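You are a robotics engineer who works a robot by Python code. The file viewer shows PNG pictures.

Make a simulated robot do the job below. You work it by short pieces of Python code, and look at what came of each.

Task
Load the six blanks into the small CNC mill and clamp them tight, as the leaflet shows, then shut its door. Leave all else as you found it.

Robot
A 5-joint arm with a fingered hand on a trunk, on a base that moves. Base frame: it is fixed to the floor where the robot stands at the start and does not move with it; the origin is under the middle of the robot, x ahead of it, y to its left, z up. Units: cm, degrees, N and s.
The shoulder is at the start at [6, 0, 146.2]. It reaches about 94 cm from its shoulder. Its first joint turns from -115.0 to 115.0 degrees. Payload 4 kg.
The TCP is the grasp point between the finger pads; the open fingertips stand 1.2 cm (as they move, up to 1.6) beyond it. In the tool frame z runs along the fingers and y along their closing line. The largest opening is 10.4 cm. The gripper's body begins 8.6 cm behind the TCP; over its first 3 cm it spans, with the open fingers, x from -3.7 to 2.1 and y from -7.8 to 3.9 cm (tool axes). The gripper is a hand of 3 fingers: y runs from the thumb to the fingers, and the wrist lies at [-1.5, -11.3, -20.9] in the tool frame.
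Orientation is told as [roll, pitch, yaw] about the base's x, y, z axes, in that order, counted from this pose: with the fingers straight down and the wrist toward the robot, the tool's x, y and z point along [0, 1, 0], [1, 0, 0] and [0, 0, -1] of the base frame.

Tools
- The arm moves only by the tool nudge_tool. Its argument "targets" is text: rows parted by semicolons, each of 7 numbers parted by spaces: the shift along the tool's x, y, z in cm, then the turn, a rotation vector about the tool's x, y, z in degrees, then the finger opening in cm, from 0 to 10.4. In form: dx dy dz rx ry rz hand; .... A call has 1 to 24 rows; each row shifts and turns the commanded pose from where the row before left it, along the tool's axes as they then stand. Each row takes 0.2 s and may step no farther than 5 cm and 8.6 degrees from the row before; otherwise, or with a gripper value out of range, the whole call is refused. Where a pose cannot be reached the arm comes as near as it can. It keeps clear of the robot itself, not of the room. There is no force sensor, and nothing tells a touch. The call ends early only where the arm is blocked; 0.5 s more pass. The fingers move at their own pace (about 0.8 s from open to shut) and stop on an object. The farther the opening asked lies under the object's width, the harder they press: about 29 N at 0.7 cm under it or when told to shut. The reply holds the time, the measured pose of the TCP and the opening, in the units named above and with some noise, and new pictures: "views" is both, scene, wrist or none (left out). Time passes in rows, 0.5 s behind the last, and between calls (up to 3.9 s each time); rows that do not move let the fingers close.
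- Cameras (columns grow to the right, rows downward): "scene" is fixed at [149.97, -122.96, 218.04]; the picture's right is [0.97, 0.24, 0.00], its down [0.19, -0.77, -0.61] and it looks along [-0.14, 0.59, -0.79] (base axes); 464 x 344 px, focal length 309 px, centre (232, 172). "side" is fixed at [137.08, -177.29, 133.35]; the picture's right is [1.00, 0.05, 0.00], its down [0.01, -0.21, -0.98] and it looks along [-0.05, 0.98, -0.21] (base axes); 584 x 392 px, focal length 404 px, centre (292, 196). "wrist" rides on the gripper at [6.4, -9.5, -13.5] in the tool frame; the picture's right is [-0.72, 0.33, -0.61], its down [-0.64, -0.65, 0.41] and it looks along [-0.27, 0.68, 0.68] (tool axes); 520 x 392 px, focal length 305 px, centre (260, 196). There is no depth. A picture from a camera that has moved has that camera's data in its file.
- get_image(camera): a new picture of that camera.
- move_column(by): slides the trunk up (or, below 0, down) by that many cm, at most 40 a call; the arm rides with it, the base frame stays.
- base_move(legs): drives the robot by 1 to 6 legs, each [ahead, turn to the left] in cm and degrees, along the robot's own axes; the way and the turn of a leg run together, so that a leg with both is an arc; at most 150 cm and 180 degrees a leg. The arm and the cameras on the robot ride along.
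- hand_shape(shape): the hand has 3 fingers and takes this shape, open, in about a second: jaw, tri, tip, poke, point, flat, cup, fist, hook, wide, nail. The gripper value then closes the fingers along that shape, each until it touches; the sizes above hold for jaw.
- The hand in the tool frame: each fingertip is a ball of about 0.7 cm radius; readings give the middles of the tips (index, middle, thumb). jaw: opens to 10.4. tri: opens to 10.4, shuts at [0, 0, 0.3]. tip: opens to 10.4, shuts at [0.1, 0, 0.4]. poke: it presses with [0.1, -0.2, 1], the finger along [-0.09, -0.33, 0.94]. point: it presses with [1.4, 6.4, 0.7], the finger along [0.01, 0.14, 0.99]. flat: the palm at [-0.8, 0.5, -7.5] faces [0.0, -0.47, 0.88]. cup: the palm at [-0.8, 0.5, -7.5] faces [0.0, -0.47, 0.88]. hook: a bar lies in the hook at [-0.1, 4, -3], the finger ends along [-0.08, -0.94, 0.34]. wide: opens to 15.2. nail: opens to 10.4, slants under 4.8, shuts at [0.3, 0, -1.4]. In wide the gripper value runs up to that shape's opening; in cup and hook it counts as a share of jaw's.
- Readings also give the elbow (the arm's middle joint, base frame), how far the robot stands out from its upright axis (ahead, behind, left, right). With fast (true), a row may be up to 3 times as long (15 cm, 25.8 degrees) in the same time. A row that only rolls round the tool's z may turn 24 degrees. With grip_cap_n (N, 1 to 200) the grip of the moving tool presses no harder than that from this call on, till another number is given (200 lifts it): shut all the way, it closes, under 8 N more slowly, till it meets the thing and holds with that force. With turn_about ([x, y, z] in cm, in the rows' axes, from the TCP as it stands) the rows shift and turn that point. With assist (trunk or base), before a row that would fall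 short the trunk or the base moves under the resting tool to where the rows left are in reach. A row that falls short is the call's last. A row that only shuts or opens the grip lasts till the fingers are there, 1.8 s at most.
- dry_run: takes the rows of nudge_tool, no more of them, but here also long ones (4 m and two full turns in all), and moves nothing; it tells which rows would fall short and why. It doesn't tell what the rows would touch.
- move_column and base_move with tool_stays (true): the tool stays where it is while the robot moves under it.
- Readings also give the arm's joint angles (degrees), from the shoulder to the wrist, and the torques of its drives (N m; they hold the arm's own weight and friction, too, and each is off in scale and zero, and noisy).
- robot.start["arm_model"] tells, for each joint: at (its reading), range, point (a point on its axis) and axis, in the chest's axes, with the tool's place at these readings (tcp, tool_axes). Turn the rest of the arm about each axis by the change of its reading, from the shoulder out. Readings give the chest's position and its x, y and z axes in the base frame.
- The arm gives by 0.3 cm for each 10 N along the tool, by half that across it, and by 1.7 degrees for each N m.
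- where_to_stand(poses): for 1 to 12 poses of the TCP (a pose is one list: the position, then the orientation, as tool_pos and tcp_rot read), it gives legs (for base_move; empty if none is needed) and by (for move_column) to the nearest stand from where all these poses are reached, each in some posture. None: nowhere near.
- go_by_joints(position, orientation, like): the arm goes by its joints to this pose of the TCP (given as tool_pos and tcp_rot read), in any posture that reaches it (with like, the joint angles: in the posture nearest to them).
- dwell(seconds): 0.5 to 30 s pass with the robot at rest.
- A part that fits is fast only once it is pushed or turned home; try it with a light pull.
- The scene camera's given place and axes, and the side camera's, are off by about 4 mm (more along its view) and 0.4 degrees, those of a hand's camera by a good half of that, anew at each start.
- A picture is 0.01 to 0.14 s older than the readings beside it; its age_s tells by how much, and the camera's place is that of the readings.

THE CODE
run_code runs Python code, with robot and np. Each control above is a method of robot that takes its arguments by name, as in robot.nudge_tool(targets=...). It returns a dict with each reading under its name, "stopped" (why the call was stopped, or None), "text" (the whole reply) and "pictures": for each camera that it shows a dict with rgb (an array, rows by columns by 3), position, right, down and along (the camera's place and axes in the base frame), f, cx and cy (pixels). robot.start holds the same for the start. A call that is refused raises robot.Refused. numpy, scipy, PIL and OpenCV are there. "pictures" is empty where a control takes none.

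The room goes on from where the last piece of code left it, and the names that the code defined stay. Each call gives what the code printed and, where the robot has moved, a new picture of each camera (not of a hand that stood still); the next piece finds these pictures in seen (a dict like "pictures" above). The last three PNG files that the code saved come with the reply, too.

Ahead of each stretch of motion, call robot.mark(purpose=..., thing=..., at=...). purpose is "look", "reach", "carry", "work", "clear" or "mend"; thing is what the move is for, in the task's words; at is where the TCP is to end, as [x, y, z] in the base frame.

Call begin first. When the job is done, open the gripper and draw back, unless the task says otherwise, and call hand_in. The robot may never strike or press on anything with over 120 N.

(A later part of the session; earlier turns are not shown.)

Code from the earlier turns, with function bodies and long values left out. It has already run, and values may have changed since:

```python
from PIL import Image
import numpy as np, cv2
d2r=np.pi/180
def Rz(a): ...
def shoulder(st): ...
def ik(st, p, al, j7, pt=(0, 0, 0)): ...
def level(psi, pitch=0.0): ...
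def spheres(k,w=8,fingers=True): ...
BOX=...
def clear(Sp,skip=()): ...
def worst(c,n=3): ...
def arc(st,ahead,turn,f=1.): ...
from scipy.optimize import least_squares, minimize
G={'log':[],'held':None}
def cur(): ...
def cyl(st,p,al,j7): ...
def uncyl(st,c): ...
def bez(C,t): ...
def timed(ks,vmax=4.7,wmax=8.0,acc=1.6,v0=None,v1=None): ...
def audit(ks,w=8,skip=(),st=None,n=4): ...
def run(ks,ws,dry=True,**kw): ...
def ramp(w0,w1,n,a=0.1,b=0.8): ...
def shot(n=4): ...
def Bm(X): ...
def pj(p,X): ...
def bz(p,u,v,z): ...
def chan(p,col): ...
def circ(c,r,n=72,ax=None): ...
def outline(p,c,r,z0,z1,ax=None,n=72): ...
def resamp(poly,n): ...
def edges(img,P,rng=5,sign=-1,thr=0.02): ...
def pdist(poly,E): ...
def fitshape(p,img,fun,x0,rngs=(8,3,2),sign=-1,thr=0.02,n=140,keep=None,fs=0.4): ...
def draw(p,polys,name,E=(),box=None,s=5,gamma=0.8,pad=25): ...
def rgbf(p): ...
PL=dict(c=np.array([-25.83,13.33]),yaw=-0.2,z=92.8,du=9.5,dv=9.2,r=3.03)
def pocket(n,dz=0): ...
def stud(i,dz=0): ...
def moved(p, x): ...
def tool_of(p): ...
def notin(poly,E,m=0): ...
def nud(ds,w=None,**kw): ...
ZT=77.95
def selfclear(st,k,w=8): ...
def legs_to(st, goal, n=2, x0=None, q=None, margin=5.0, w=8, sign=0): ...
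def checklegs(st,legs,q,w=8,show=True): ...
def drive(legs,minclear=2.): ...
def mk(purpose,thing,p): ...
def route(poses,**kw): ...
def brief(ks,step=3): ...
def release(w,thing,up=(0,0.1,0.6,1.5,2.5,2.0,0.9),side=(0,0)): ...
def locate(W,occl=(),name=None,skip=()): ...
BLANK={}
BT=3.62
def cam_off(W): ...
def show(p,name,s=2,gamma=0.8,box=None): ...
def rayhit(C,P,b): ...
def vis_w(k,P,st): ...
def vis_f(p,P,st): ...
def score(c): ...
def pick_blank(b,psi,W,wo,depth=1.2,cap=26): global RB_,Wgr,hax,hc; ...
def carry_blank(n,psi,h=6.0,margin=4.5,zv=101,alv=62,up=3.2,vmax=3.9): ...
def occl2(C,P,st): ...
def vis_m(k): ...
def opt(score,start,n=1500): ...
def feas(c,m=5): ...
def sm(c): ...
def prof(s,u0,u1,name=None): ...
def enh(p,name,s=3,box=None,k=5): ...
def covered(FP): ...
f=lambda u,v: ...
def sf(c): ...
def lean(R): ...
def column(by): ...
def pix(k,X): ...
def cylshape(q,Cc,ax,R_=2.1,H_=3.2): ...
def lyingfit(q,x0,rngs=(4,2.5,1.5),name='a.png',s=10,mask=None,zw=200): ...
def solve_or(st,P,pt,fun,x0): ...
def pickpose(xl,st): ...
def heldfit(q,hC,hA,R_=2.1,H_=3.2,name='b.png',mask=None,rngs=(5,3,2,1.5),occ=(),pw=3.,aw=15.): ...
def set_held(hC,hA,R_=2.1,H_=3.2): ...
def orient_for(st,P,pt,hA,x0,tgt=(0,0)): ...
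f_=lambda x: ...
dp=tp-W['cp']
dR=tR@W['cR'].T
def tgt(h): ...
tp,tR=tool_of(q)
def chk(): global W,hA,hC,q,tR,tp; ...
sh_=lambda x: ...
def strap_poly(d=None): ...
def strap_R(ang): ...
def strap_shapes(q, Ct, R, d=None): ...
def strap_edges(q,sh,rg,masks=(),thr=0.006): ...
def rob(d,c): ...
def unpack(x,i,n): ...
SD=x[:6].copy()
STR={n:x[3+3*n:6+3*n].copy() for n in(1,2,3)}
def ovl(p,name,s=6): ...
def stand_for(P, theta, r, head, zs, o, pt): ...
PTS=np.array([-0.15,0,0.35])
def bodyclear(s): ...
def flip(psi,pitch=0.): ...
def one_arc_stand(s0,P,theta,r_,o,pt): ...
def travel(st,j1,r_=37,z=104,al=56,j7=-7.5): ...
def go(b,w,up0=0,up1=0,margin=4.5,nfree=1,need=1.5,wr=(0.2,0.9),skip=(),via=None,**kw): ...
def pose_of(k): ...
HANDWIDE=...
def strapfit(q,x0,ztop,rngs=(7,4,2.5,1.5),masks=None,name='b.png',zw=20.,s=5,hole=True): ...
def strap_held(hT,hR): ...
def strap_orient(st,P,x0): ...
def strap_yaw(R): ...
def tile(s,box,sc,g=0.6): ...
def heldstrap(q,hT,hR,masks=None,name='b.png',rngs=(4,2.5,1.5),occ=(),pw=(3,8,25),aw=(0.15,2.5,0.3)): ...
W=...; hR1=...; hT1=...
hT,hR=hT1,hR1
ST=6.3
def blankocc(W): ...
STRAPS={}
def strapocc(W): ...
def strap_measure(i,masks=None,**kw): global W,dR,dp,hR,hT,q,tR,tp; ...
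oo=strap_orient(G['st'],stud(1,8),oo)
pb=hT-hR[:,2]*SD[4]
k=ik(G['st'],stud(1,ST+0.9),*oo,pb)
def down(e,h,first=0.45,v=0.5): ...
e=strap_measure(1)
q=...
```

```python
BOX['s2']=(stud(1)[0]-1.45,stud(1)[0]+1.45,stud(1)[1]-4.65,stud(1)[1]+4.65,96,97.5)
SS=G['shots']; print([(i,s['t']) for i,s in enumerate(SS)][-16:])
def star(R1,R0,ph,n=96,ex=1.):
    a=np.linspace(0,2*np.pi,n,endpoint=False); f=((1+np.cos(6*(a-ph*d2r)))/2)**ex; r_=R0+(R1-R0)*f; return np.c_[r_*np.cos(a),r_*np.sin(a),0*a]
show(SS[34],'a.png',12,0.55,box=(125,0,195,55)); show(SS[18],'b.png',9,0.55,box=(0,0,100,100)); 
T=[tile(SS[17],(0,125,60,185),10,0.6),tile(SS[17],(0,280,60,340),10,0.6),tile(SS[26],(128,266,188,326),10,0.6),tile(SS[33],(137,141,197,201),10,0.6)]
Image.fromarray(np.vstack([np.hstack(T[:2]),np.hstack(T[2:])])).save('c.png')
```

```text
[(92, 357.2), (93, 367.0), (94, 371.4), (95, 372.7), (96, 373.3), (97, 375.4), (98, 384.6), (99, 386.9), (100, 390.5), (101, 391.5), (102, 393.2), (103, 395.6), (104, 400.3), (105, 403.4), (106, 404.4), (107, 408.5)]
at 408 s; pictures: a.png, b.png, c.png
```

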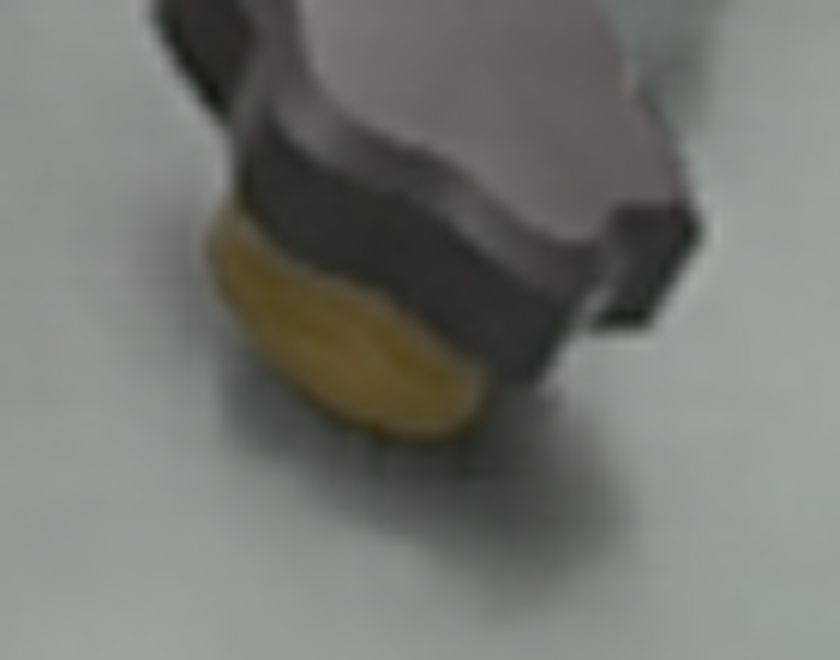

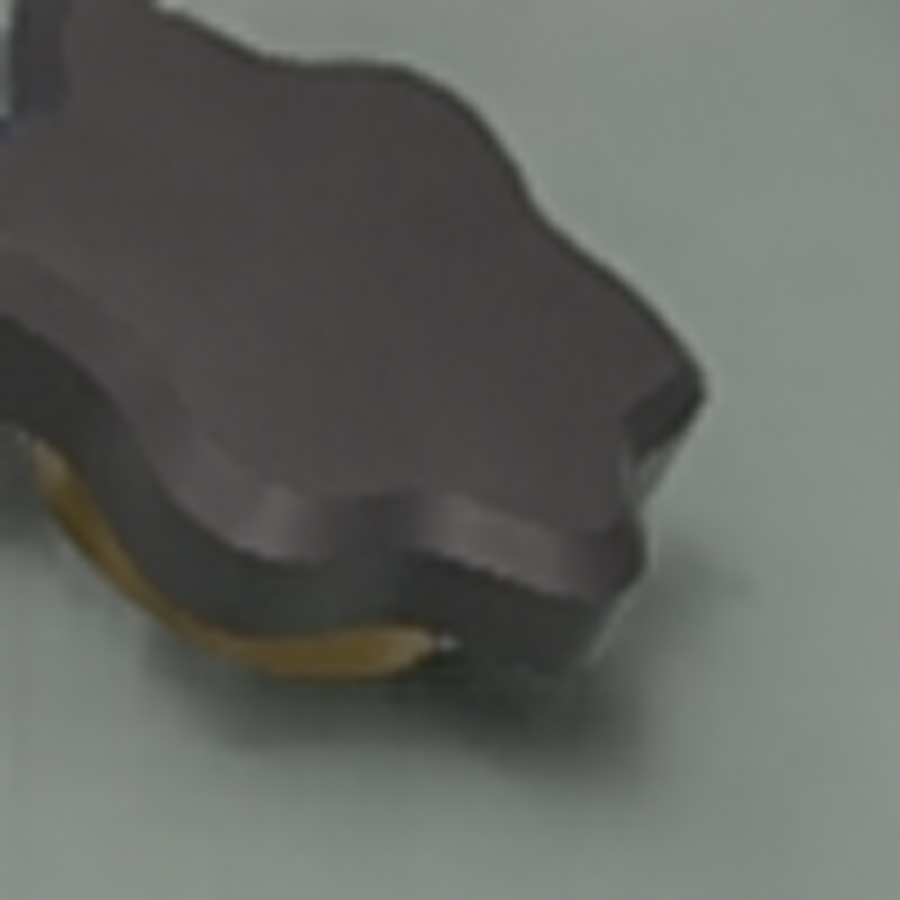

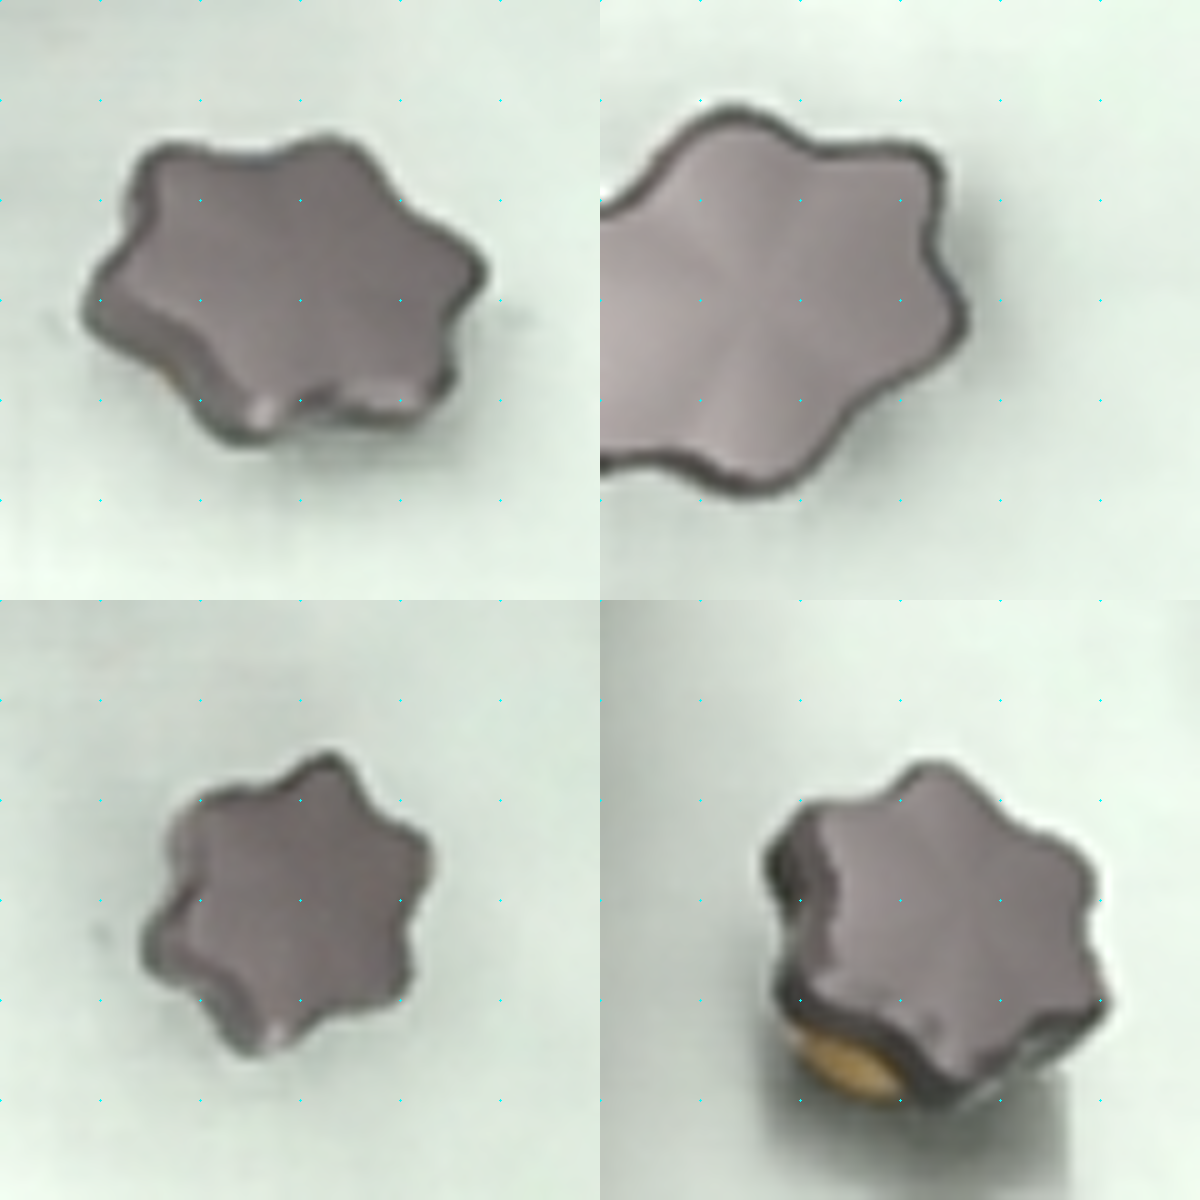

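```python
KD=np.array([2.15,1.7,1.5,2.35,2.7,1.1,0.9])  # lobe R, notch R, head bottom, head shoulder, top, hub R, top scale
def knob_rings(Cb,R,d=None):
    d=KD if d is None else d; S_=star(d[0],d[1],0)
    rings=[S_+[0,0,z] for z in np.linspace(d[2],d[3],7)]+[S_*(1+(d[6]-1)*f)+[0,0,d[3]+(d[4]-d[3])*f] for f in(.5,1)]+[circ([0,0,z],d[5],96) for z in (0,0.2,0.4)]
    return [Cb+r_@R.T for r_ in rings]
def knob_sil(q,Cb,R,d=None,n=150):
    d=KD if d is None else d; c=pj(q,Cb+R[:,2]*(d[2]+0.2)).ravel(); A=np.linspace(-np.pi,np.pi,n,endpoint=False); D=np.c_[np.cos(A),np.sin(A)]
    P=pj(q,np.vstack(knob_rings(Cb,R,d))).reshape(-1,96,2)-c; Q=np.roll(P,-1,1); P=P.reshape(-1,2); Q=Q.reshape(-1,2)
    cp_=D[:,:1]*P[:,1]-D[:,1:]*P[:,0]; cq=D[:,:1]*Q[:,1]-D[:,1:]*Q[:,0]; m=(cp_*cq<=0)&(cp_!=cq); f=cp_/np.where(m,cp_-cq,1)
    r_=np.where(m,(D@P.T)*(1-f)+(D@Q.T)*f,0).max(1); return c+D*r_[:,None]
def sdist(poly,E):
    d=np.abs(pdist(poly,E)); ins=~notin(poly,E); return np.where(ins,-d,d)
def knob_edges(q,sil,rg,masks=(),thr=0.012):
    E=edges(rgbf(q),resamp(sil,int(np.clip(np.linalg.norm(np.diff(sil,axis=0),axis=1).sum()/1.2,30,200))),rg,0,thr)
    for m in masks: E=E[notin(m,E,1)]
    return E
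KN={1:np.array([15.8,58.2,0.]),2:np.array([66.2,45.5,0.]),3:np.array([31,46,0.])}
def knob_init(q,near,masks=()):
    best=None; g=chan(q,'g'); X=np.array([*near[:2],ZT+2.2])
    c=pj(q,X).ravel(); yy,xx=np.mgrid[:392,:520]; rad=305*3.6/((Bm(X)-q['position'])@q['along']); m=(np.hypot(xx+.5-c[0],yy+.5-c[1])<rad); a=np.asarray(q['rgb'],np.float32); m&=(a[...,1]<a[...,0]+1.5)
    return bz(q,xx[m].mean()+.5,yy[m].mean()+.5,ZT+2.0)
obs=[(17,1),(17,3),(18,1),(26,1),(33,2),(34,3),(34,1),(67,1),(68,1),(52,3),(73,3)]
for i,n in obs: print(i,n,knob_init(SS[i],KN[n]).round(2))
```

```text
17 1 [15.73 57.81 79.95]
17 3 [31.13 46.04 79.95]
18 1 [15.71 57.79 79.95]
26 1 [15.71 57.96 79.95]
33 2 [66.7  45.86 79.95]
34 3 [31.91 46.08 79.95]
34 1 [17.39 57.88 79.95]
67 1 [16.18 61.64 79.95]
68 1 [16.24 61.96 79.95]
52 3 [31.16 46.41 79.95]
73 3 [31.17 46.55 79.95]
at 408 s; pictures: none, as the robot has not moved
```

```python
KN={1:np.array([15.7,57.85,0.]),2:np.array([66.7,45.8,0.]),3:np.array([31.1,46.05,0.])}
def knob_score(q,x,zb=None,masks=(),d=None):
    sil=knob_sil(q,np.array([x[0],x[1],ZT if zb is None else zb]),Rz(x[2]),d); E=knob_edges(q,sil,4,masks); dd=pdist(sil,E); return np.sum(np.exp(-(dd/1.0)**2))
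for n,i in ((1,26),(2,33),(3,17)):
    sc=[knob_score(SS[i],[*KN[n][:2],ph]) for ph in range(0,60,4)]; KN[n][2]=4*np.argmax(sc); print(n,np.round(sc))
obs=[(17,1),(17,3),(18,1),(26,1),(33,2),(34,3),(34,1)]; ids=sorted({i for i,_ in obs})
x=np.r_[KD,KN[1],KN[2],KN[3],np.zeros(3*len(ids))]
def unp(x,i,n):
    q=moved(SS[i],np.r_[x[16+3*ids.index(i):19+3*ids.index(i)],0,0,0]); s=x[4+3*n:7+3*n]; return q,knob_sil(q,np.array([s[0],s[1],ZT]),Rz(s[2]),x[:7])
for rg in (7,4,2.5,1.5):
    Es=[knob_edges(*unp(x,i,n),rg) for i,n in obs]
    res=lambda x:np.r_[rob(np.concatenate([pdist(unp(x,i,n)[1],E) for (i,n),E in zip(obs,Es)]),max(.4,rg/5)),x[16:]*5,(x[:7]-KD)*[1,1,1,2,2,1,10]]
    x=least_squares(res,x,max_nfev=8,diff_step=None).x
print(x[:7],x[7:16].reshape(3,3),x[16:].reshape(-1,3))
ims=[cv2.resize(draw(SS[i],[unp(x,i,n)[1]],None,E,s=8,pad=6),(400,400)) for (i,n),E in zip(obs,Es)]; ims.append(ims[0]*0)
Image.fromarray(np.vstack([np.hstack(ims[:4]),np.hstack(ims[4:])])).save('a.png')
```

```text
1 [31. 37. 40. 42. 42. 39. 32. 23. 16. 12. 10. 13. 15. 19. 25.]
2 [21. 20. 21. 21. 19. 19. 18. 17. 17. 17. 19. 21. 22. 25. 24.]
3 [14. 14. 14. 10. 16. 23. 34. 40. 41. 44. 40. 27. 17. 15. 13.]
[2.16 1.73 1.53 2.46 2.76 1.18 0.87] [[15.73 57.97 11.67]
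 [66.41 46.02 69.44]
 [30.97 45.97 33.2 ]] [[-0.04  0.07  0.03]
 [ 0.03  0.04 -0.06]
 [ 0.   -0.04  0.  ]
 [ 0.    0.    0.03]
 [ 0.01 -0.08 -0.07]]
at 408 s; pictures: a.png
```

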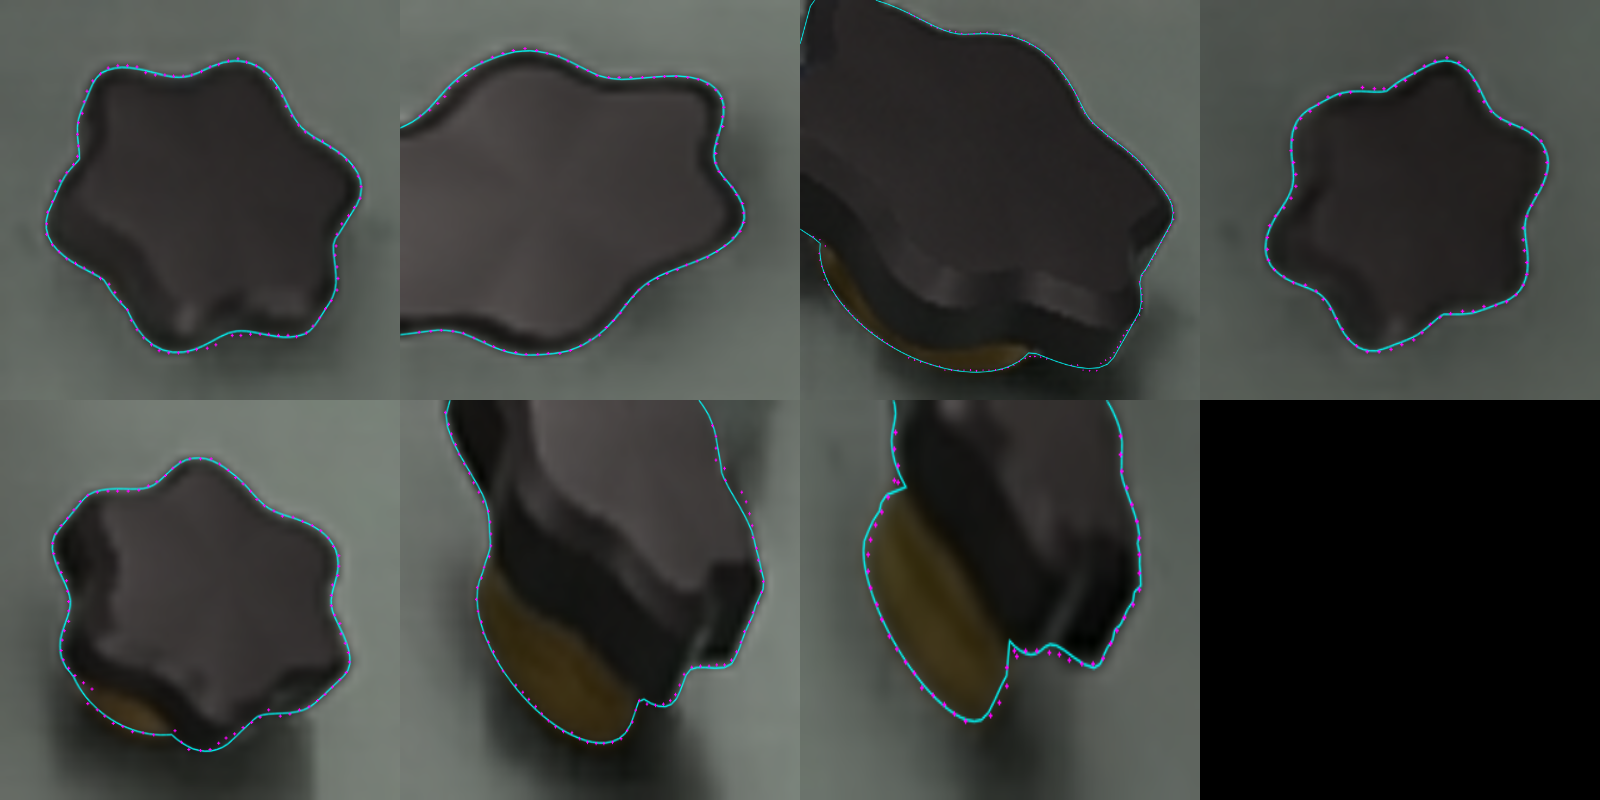

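```python
KD=x[:7].copy(); KN={n:x[4+3*n:7+3*n].copy() for n in(1,2,3)}
for n in KN: BOX['k%d'%n]=(KN[n][0]-2,KN[n][0]+2,KN[n][1]-2,KN[n][1]+2,78,80.75)
def body_spheres(st):
    L=[[23.2*np.cos(a),23.2*np.sin(a),15,5.5] for a in np.linspace(0,2*np.pi,32,endpoint=False)]
    for z in (76,88,100,112,124):
        for x in (-14,-8,-3):
            for y in (-13,-6,0,6,13): L.append([x,y,z,2.2])
    for x in (-12,-4,4,13):
        for y in (-15,-7,0,7,15): L.append([x,y,st[3]-14,4.2])
    L=np.array(L,float); L[:,:3]=L[:,:3]@Rz(st[2]).T+np.array([st[0],st[1],0]); return L
del BOX['floor']
def best_stand(P,o,pt,zs,ths,skip,w=5,heads=range(50,131,10),rs=range(44,67,2),top=3):
    out=[]
    for th in ths:
        for r_ in rs:
            s=stand_for(P,th,r_,90,zs,o,pt); k=ik(s,P,*o,pt)
            if k['D']>67.5 or not k['ok']: continue
            c=worst(clear(spheres(k,w),('table','foot')+skip),1)[0]
            for h in heads:
                s=stand_for(P,th,r_,h,zs,o,pt); b=bodyclear(s); out.append((min(c[1],b[1]-1),th,s.round(1).tolist(),round(k['D'],1),c,b[:2]))
    out.sort(key=lambda t:-t[0])
    for t in out[:top]: print('   ',t)
for zs in (131.7,125):
    print('ZS',zs)
    print('strap3'); best_stand(np.array([*STR[3][:2],ZT+0.9]),flip(-18),PTS,zs,(14,17),(),top=2)
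    print('knob1'); best_stand(np.array([*KN[1][:2],ZT+2]),level(0),PTS,zs,(0,5,10,15,20),('k1',),top=2)
    print('knob3'); best_stand(np.array([*KN[3][:2],ZT+2]),flip(-7),PTS,zs,(-5,0,5),('k3',),top=2)
    print('knob2 flip'); best_stand(np.array([*KN[2][:2],ZT+2]),flip(-7),PTS,zs,(-30,-25,-20),('k2',),top=2)
    print('knob2 normal'); best_stand(np.array([*KN[2][:2],ZT+2]),level(0),PTS,zs,(30,40,50,60),('k2',),top=2,heads=range(40,131,10))
```

```text
ZS 131.7
strap3
    (0.7, 14, [29.5, -4.0, 90.0, 131.7], np.float64(66.5), ('wall', 5.4, 20), ('table', 1.7))
    (0.19999999999999996, 17, [31.8, -3.5, 90.0, 131.7], np.float64(66.5), ('k1', 5.4, 57), ('table', 1.2))
knob1
    (3.5, 15, [32.9, -6.9, 90.0, 131.7], np.float64(58.6), ('leaf', 3.5, 17), ('table', 4.6))
    (3.4, 10, [27.7, -8.2, 90.0, 131.7], np.float64(58.6), ('leaf', 3.4, 17), ('table', 5.9))
knob3
    (2.2, 5, [33.1, -6.3, 90.0, 131.7], np.float64(65.6), ('fin2', 2.2, 40), ('table', 4.0))
    (2.2, 5, [32.2, -8.3, 80.0, 131.7], np.float64(67.4), ('fin2', 2.2, 40), ('table', 3.6))
knob2 flip
    (-1.5, -25, [44.2, -3.0, 90.0, 131.7], np.float64(67.4), ('fin1', 5.7, 50), ('leg2', -0.5))
    (-2.3, -25, [45.1, -1.2, 90.0, 131.7], np.float64(65.6), ('fin1', 5.7, 50), ('leg2', -1.3))
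knob2 normal
    (5.9, 60, [114.0, 13.6, 80.0, 131.7], np.float64(53.5), ('leg2', 5.9, 55), ('leg2', 7.3))
    (5.9, 60, [115.0, 13.5, 90.0, 131.7], np.float64(53.5), ('leg2', 5.9, 55), ('leg2', 8.3))
ZS 125
strap3
    (3.8, 14, [30.4, -7.9, 90.0, 125.0], np.float64(67.2), ('leaf', 3.8, 13), ('table', 5.6))
    (3.7, 17, [32.9, -7.4, 90.0, 125.0], np.float64(67.2), ('leaf', 3.7, 13), ('table', 5.1))
knob1
    (3.2, 15, [32.9, -6.9, 90.0, 125.0], np.float64(55.4), ('leaf', 3.2, 17), ('table', 4.6))
    (3.1, 10, [27.7, -8.2, 90.0, 125.0], np.float64(55.4), ('leaf', 3.1, 17), ('table', 5.9))
knob3
    (2.2, 5, [33.1, -6.3, 90.0, 125.0], np.float64(62.8), ('fin2', 2.2, 40), ('table', 4.0))
    (2.2, 5, [32.2, -8.3, 80.0, 125.0], np.float64(64.6), ('fin2', 2.2, 40), ('table', 3.6))
knob2 flip
    (-0.5, -25, [43.4, -4.8, 90.0, 125.0], np.float64(66.5), ('leaf', 5.3, 14), ('leg2', 0.5))
    (-0.7, -30, [39.6, -2.6, 90.0, 125.0], np.float64(66.5), ('leaf', 5.5, 14), ('table', 0.3))
knob2 normal
    (5.9, 60, [114.0, 13.6, 80.0, 125.0], np.float64(50.0), ('leg2', 5.9, 55), ('leg2', 7.3))
    (5.9, 60, [115.0, 13.5, 90.0, 125.0], np.float64(50.0), ('leg2', 5.9, 55), ('leg2', 8.3))
at 408 s; pictures: none, as the robot has not moved
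```

```python
PS3=-18; o3=flip(PS3); P3=np.array([*STR[3][:2],ZT+0.9]); st=G['st']
goal=stand_for(P3,16,61.5,89,126,o3,PTS); k3=ik(goal,P3,*o3,PTS); print(goal,k3['q'],k3['D'],worst(clear(spheres(k3,4.5),('table',)),4),bodyclear(goal))
kt=uncyl(st,np.array([st[2]+10,39,120,90,-80.])); print(kt['q'],kt['p'],selfclear(st,kt,5))
s0=st.copy(); s0[3]=126
legs=legs_to(s0,goal[:3],3,x0=[[40,0],[40,50],[20,40]],q=kt['q'],margin=9,w=5); checklegs(s0,legs,kt['q'],5)
s=s0.copy()
for a,t in legs: s=arc(s,a,t); print(s)
```

```text
[ 31.86  -7.07  89.   126.  ] [ -17.     90.98   44.2    84.07 -157.24] 67.10969249111518 [('foot', 2.6, 35), ('leaf', 4.2, 13), ('k1', 5.6, 57), ('wall', 5.7, 20)] ('table', 4.5, 46)
[-14.72  13.57 116.98  49.45 -80.  ] [ -1.91 -39.19 120.  ] 23.49904006084914
legs [[43.0, 18.6], [36.0, 29.2], [14.7, 42.9]] end [ 31.86  -7.07  88.99 126.  ] shoulder [ 31.97  -1.07 126.  ] body (4.5, 'table', [32.0, -7.0, 89.0, 126.0]) arm (6.3, 'leaf', 45, [31.0, -11.0, 76.0, 126.0])
[ -4.04 -38.96  16.85 126.  ]
[ 26.37 -20.36  46.07 126.  ]
[ 31.86  -7.07  88.99 126.  ]
at 408 s; pictures: none, as the robot has not moved
```

```python
mk('reach','strap',P3)
go(pose_of(kt),5.0,up0=2,margin=5,need=2.5,nfree=2)
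column(126-G['st'][3])
legs=legs_to(G['st'],goal[:3],3,x0=[[40,10],[36,35],[22,40]],q=G['q'],margin=9,w=5)
drive(legs[:2],minclear=6)
s1=G['st'].copy(); f_=lambda x:np.r_[(shoulder(arc(s1,*x))[:2]-shoulder(goal)[:2]),(arc(s1,*x)[2]-goal[2])*0.03]
x=least_squares(f_,[20,40]).x; c=checklegs(s1,[x],G['q'],5)
```

```text
rows 16 ok True lim 27.3 Dmax 47.9 self 7.6 [('rwall', (5.3, 6, 47)), ('s2', (6.7, 0, 35)), ('stud2', (6.9, 1, 35)), ('stud3', (7.4, 2, 45))]
t 412.1 stopped None tcp [ -1.81 -39.21 120.11] meas-cmd [ 0.1  -0.02  0.11] rot err [0.1  0.08 0.02] w 4.98 q [-14.7  13.9 116.5  49.5 -80.3] al 89.9 th -77.1 tq [  0.46 -12.79  -7.18   0.16   0.  ] st [-46.5  -44.57  -1.8  131.66]
t 413.3 stopped None tcp [ -1.65 -39.27 114.46] meas-cmd [0. 0. 0.] rot err [0. 0. 0.] w 4.98 q [-14.8  13.9 116.4  49.6 -80.3] al 89.9 th -77.0 tq [  0.51 -12.68  -6.57  -0.03  -0.03] st [-46.48 -44.56  -1.8  126.09]
legs [[43.0, 18.6], [36.1, 29.2]] end [ 26.38 -20.34  46.08 126.09] shoulder [ 30.54 -16.02 126.09] body (8.2, 'table', [26.0, -20.0, 46.0, 126.0]) arm (16.2, 'leaf', 50, [26.0, -20.0, 46.0, 126.0])
t 418.4 stopped None tcp [ 52.59  16.7  114.39] meas-cmd [0. 0. 0.] rot err [0. 0. 0.] w 4.98 q [-14.8  13.9 116.5  49.6 -80.3] al 90.0 th -28.5 tq [  0.66 -12.9   -6.47   0.    -0.02] st [ 26.67 -20.37  46.7  126.07]
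legs [[14.7, 43.2]] end [ 31.96  -7.07  89.91 126.07] shoulder [ 31.97  -1.07 126.07] body (4.8, 'table', [32.0, -7.0, 90.0, 126.0]) arm (6.4, 'leaf', 45, [31.0, -12.0, 76.0, 126.0])
at 418 s; pictures: scene, wrist, side
```

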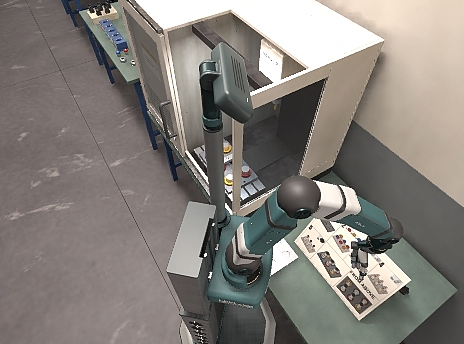

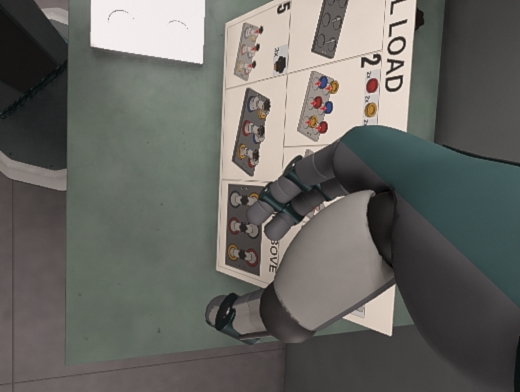

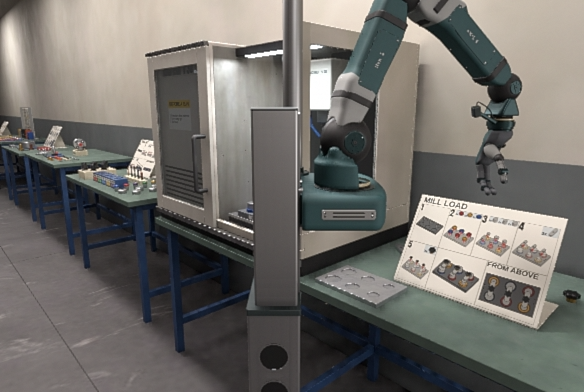

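```python
drive([x],minclear=4)
st=G['st']; k3=ik(st,P3,*o3,PTS); print(k3['q'],k3['D'],k3['az']-90,worst(clear(spheres(k3,4.5),('table',)),4))
kh=ik(st,P3+[0,0,5.5],*o3,PTS)
v1=uncyl(st,np.array([102,49,108,105,-115.])); v2=uncyl(st,np.array([102.5,50,95,122,-145.]))
path=route([cur(),pose_of(v1),pose_of(v2),pose_of(kh)],up1=4,w=5,margin=5); ks=timed(path); m=audit(ks,5); brief(ks,2)
print(pix(kh,[*STR[3][:2],79.4]))
```

```text
legs [[14.7, 43.2]] end [ 31.96  -7.07  89.91 126.07] shoulder [ 31.97  -1.07 126.07] body (4.8, 'table', [32.0, -7.0, 90.0, 126.0]) arm (6.4, 'leaf', 45, [31.0, -12.0, 76.0, 126.0])
t 421.1 stopped None tcp [ 25.1   37.49 114.5 ] meas-cmd [0. 0. 0.] rot err [0. 0. 0.] w 4.98 q [-14.7  13.9 116.4  49.7 -80.3] al 90.0 th 14.9 tq [  0.72 -12.85  -6.79   0.06  -0.03] st [ 32.04  -7.25  90.2  126.13]
[ -15.81   91.71   42.85   84.69 -157.24] 67.33187025530083 16.005726348546574 [('foot', 2.6, 35), ('leaf', 4.0, 13), ('k1', 5.6, 57), ('wall', 5.7, 20)]
rows 15 ok True lim 14.8 Dmax 65.3 self 23.2 [('table', (5.4, 14, 45)), ('leaf', (5.4, 2, 35)), ('wall', (5.7, 14, 20)), ('foot', (6.0, 14, 45))]
[[25, 38, 114, 91, -15], [24, 41, 112, 96, -15], [23, 44, 109, 102, -16], [22, 47, 105, 108, -16], [21, 47, 100, 116, -16], [21, 47, 94, 123, -16], [21, 47, 88, 129, -16], [21, 46, 85, 129, -16]]
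[[220.4  286.27  21.24]]
at 421 s; pictures: scene, wrist, side
```

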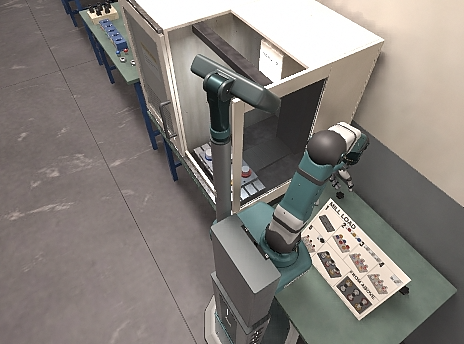

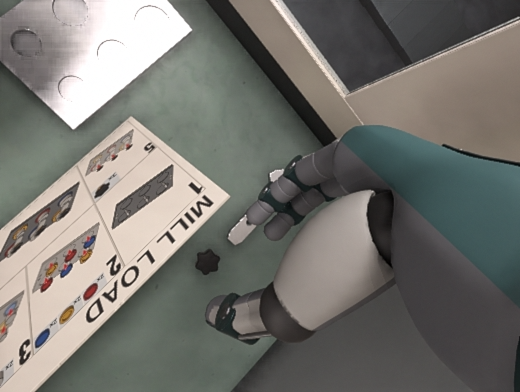

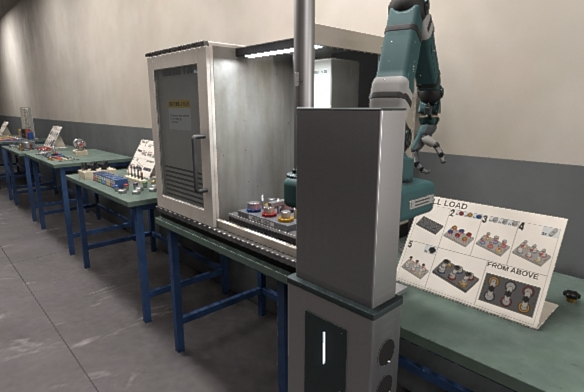

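```python
run(ks,5.0)
W=shot(6); q,off=cam_off(W); show(W,'a.png',2.5,0.7)
HANDMID=np.array([[245,203],[262,183],[295,148],[340,132],[360,120],[520,150],[520,392],[440,392],[385,290],[310,345],[255,352],[200,335],[202,303],[225,292],[262,285],[278,255],[262,240],[247,222]],np.float32)
xs=strapfit(q,STR[3],ZT+SD[4],masks=[HANDMID]); print(off)
```

```text
t 424.6 stopped None tcp [21.17 46.41 84.75] meas-cmd [-0.03 -0.06  0.02] rot err [-0.21 -0.12 -0.01] w 4.98 q [ -16.1   81.8   53.7   84.  -157.2] al 129.5 th 16.3 tq [  0.3  -22.58  -5.35   0.72   0.07] st [ 32.05  -7.25  90.2  126.13]
strap [20.94 46.24 90.47 79.36] [43, 82, 9] 114 rms 0.32
[-0.02 -0.17 -0.02]
at 425 s; pictures: scene, wrist, side, a.png, b.png
```

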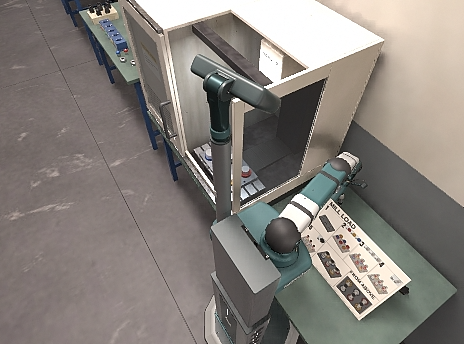

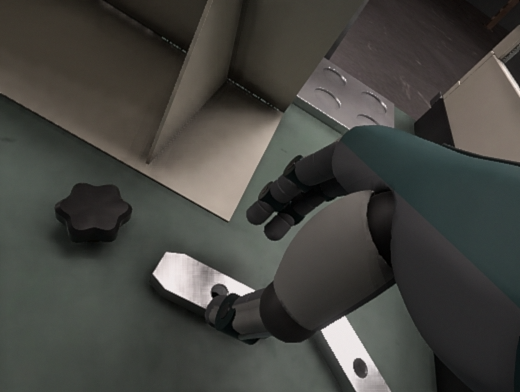

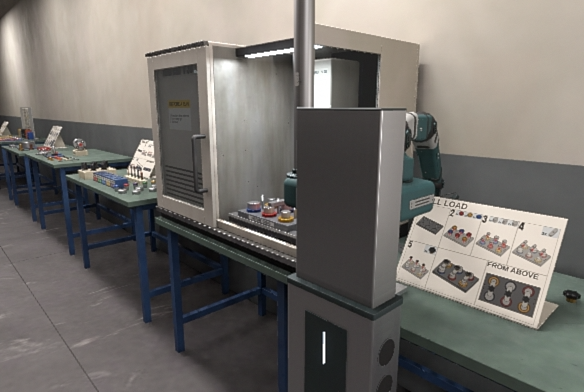

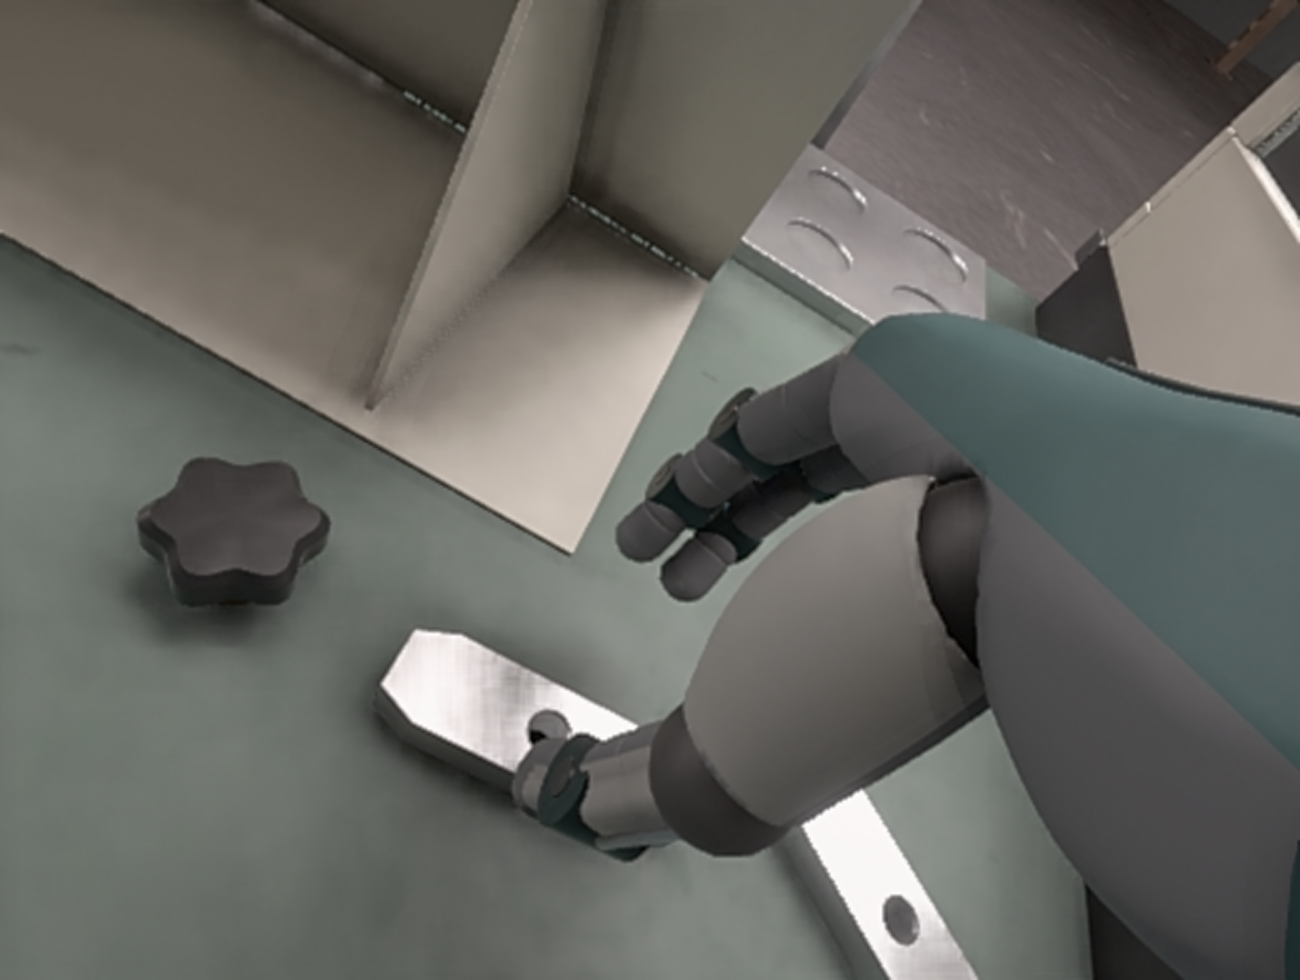

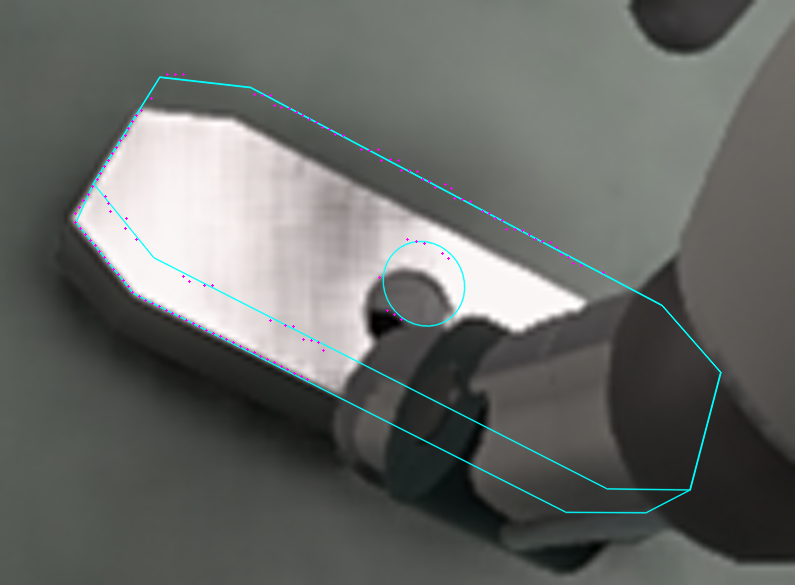

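```python
def topfit(q,x0,ztop,masks,rngs=(9,5,3)):
    fun=lambda x:strap_shapes(q,np.array([x[0],x[1],ztop]),strap_R(x[2]))[1]
    def keep(E):
        m=np.ones(len(E),bool)
        for k_ in masks: m&=notin(k_,E,1)
        return m
    return fitshape(q,chan(q,'g'),fun,x0,rngs,-1,0.02,n=200,keep=keep)[0]
x0=topfit(q,STR[3],ZT+SD[4],[HANDMID]); print(x0)
xs=strapfit(q,x0,ZT+SD[4],masks=[HANDMID],rngs=(2.5,2,1.5))
x2=strapfit(q,topfit(q,STR[2],ZT+SD[4],[HANDMID]),ZT+SD[4],masks=[HANDMID],rngs=(2.5,2,1.5),name='c.png')
```

```text
[20.92 46.78 90.71]
strap [20.93 46.75 90.81 79.32] [45, 117, 18] 164 rms 0.27
strap [ 9.15 46.88 50.94 79.38] [23, 97, 26] 141 rms 0.23
at 425 s; pictures: b.png, c.png
```

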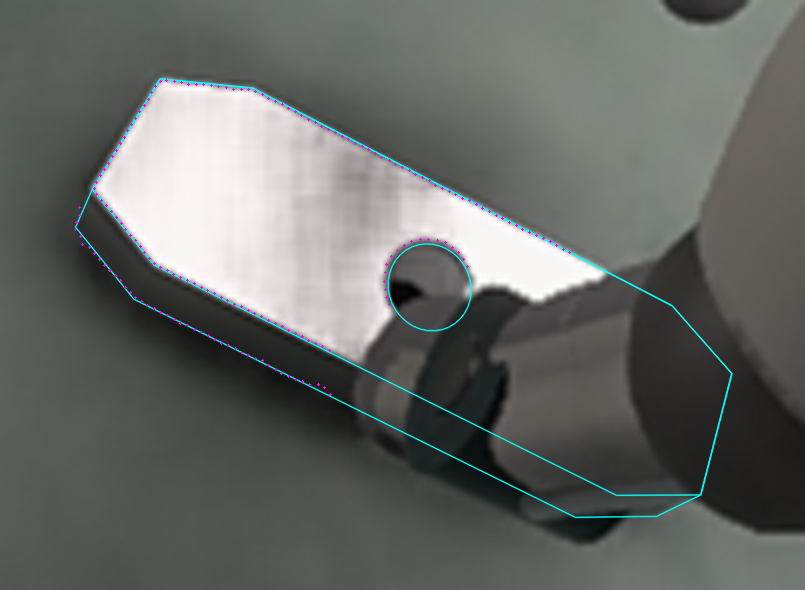

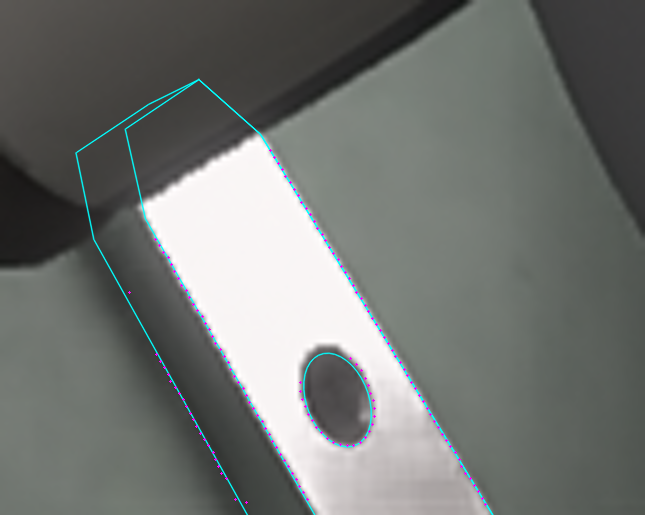

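```python
def grasp2(P,o,w_open,w_close,cap=20,pt=(-0.05,0,0.35),vmax=3.2,above=3.,skip=('table','millbase','tray')):
    kk=ik(G['st'],P,*o,pt=pt); c0=cyl(G['st'],*cur()); c1=cyl(G['st'],kk['p'],*o); e=np.array([0,0,1.,0,0])
    h=max(c0[2]-c1[2],0); C_=np.array([c0,c1+e*max(h*0.75,min(above,h)),c1+e*min(above,h*0.5),c1])
    ks=timed([uncyl(G['st'],c) for c in bez(C_,np.linspace(0,1,80))],vmax=vmax,acc=1.1,v1=0.5)
    audit(ks,w_open,skip=skip)
    return run(ks+[ks[-1]],list(ramp(G['w'],w_open,len(ks),0,0.4))+[w_close],grip_cap_n=cap)
def tips_at(w): y=w/2+0.7; return np.array([[0.6,y,0.38],[-1.12,y,0.38],[0,-y,0.3]])
o3=flip(-18.5,-2); k=ik(G['st'],[xs[0],xs[1],ZT+1.0],*o3,[-0.15,0,0.35]); T_=k['p']+tips_at(2.6)@k['R'].T; dz=ZT+0.74-T_[:,2].min(); print(o3,T_[:,2]+dz-ZT,dz,k['R'][:,1])
grasp2(np.array([xs[0],xs[1],ZT+1.0+dz])-off,o3,4.8,1.2,cap=22,pt=(-0.15,0,0.35))
print(G['r']['fingertips']); W=shot(6); show(W,'a.png',2.5,0.7)
hT=(np.array([xs[0],xs[1],ZT+SD[4]])-G['cp']-off)@G['cR']; hR=G['cR'].T@strap_R(xs[2]); print(hT,hR)
HANDNARROW=np.array([[243,222],[262,190],[295,158],[340,132],[360,120],[520,150],[520,392],[440,392],[385,290],[310,340],[245,330],[214,305],[214,282],[232,272],[268,272],[278,255],[285,240],[262,236]],np.float32)
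hT,hR=heldstrap(W,hT,hR,masks=[HANDNARROW],pw=(3,3,25),aw=(0.5,2.5,0.15))
```

```text
(np.float64(131.49552109289812), np.float64(-156.605435934428)) [1.19 0.74 0.97] -0.04563542323819547 [-0.04 -1.    0.03]
rows 5 ok True lim 15.1 Dmax 68.7 self 22.5 [('leaf', (2.3, 4, 12)), ('foot', (3.0, 4, 35)), ('wall', (4.5, 4, 20)), ('k1', (4.9, 4, 57))]
t 426.6 stopped None tcp [21.14 47.01 79.45] meas-cmd [0.13 0.08 0.14] rot err [-0.2  -0.03 -0.01] w 2.52 q [ -15.9   96.1   33.8   91.7 -156.8] al 131.6 th 16.1 tq [  1.32 -20.48  -6.21   0.03  -0.03] st [ 32.05  -7.24  90.2  126.07]
[[0.49, 1.94, 0.42], [-1.15, 1.97, 0.39], [-0.06, -1.98, 0.31]]
[-0.03  0.02 -0.1 ] [[-0.96  0.04  0.26]
 [ 0.06  1.    0.03]
 [-0.26  0.05 -0.96]]
held strap [-0.21 -0.15 -0.07] change [-0.18 -0.17  0.03 -1.16 -0.2  -0.58] yaw -89.7 up [ 0.01 -0.02  1.  ] [47, 135, 28] 200 rms 0.30
at 427 s; pictures: scene, wrist, side, a.png, b.png
```

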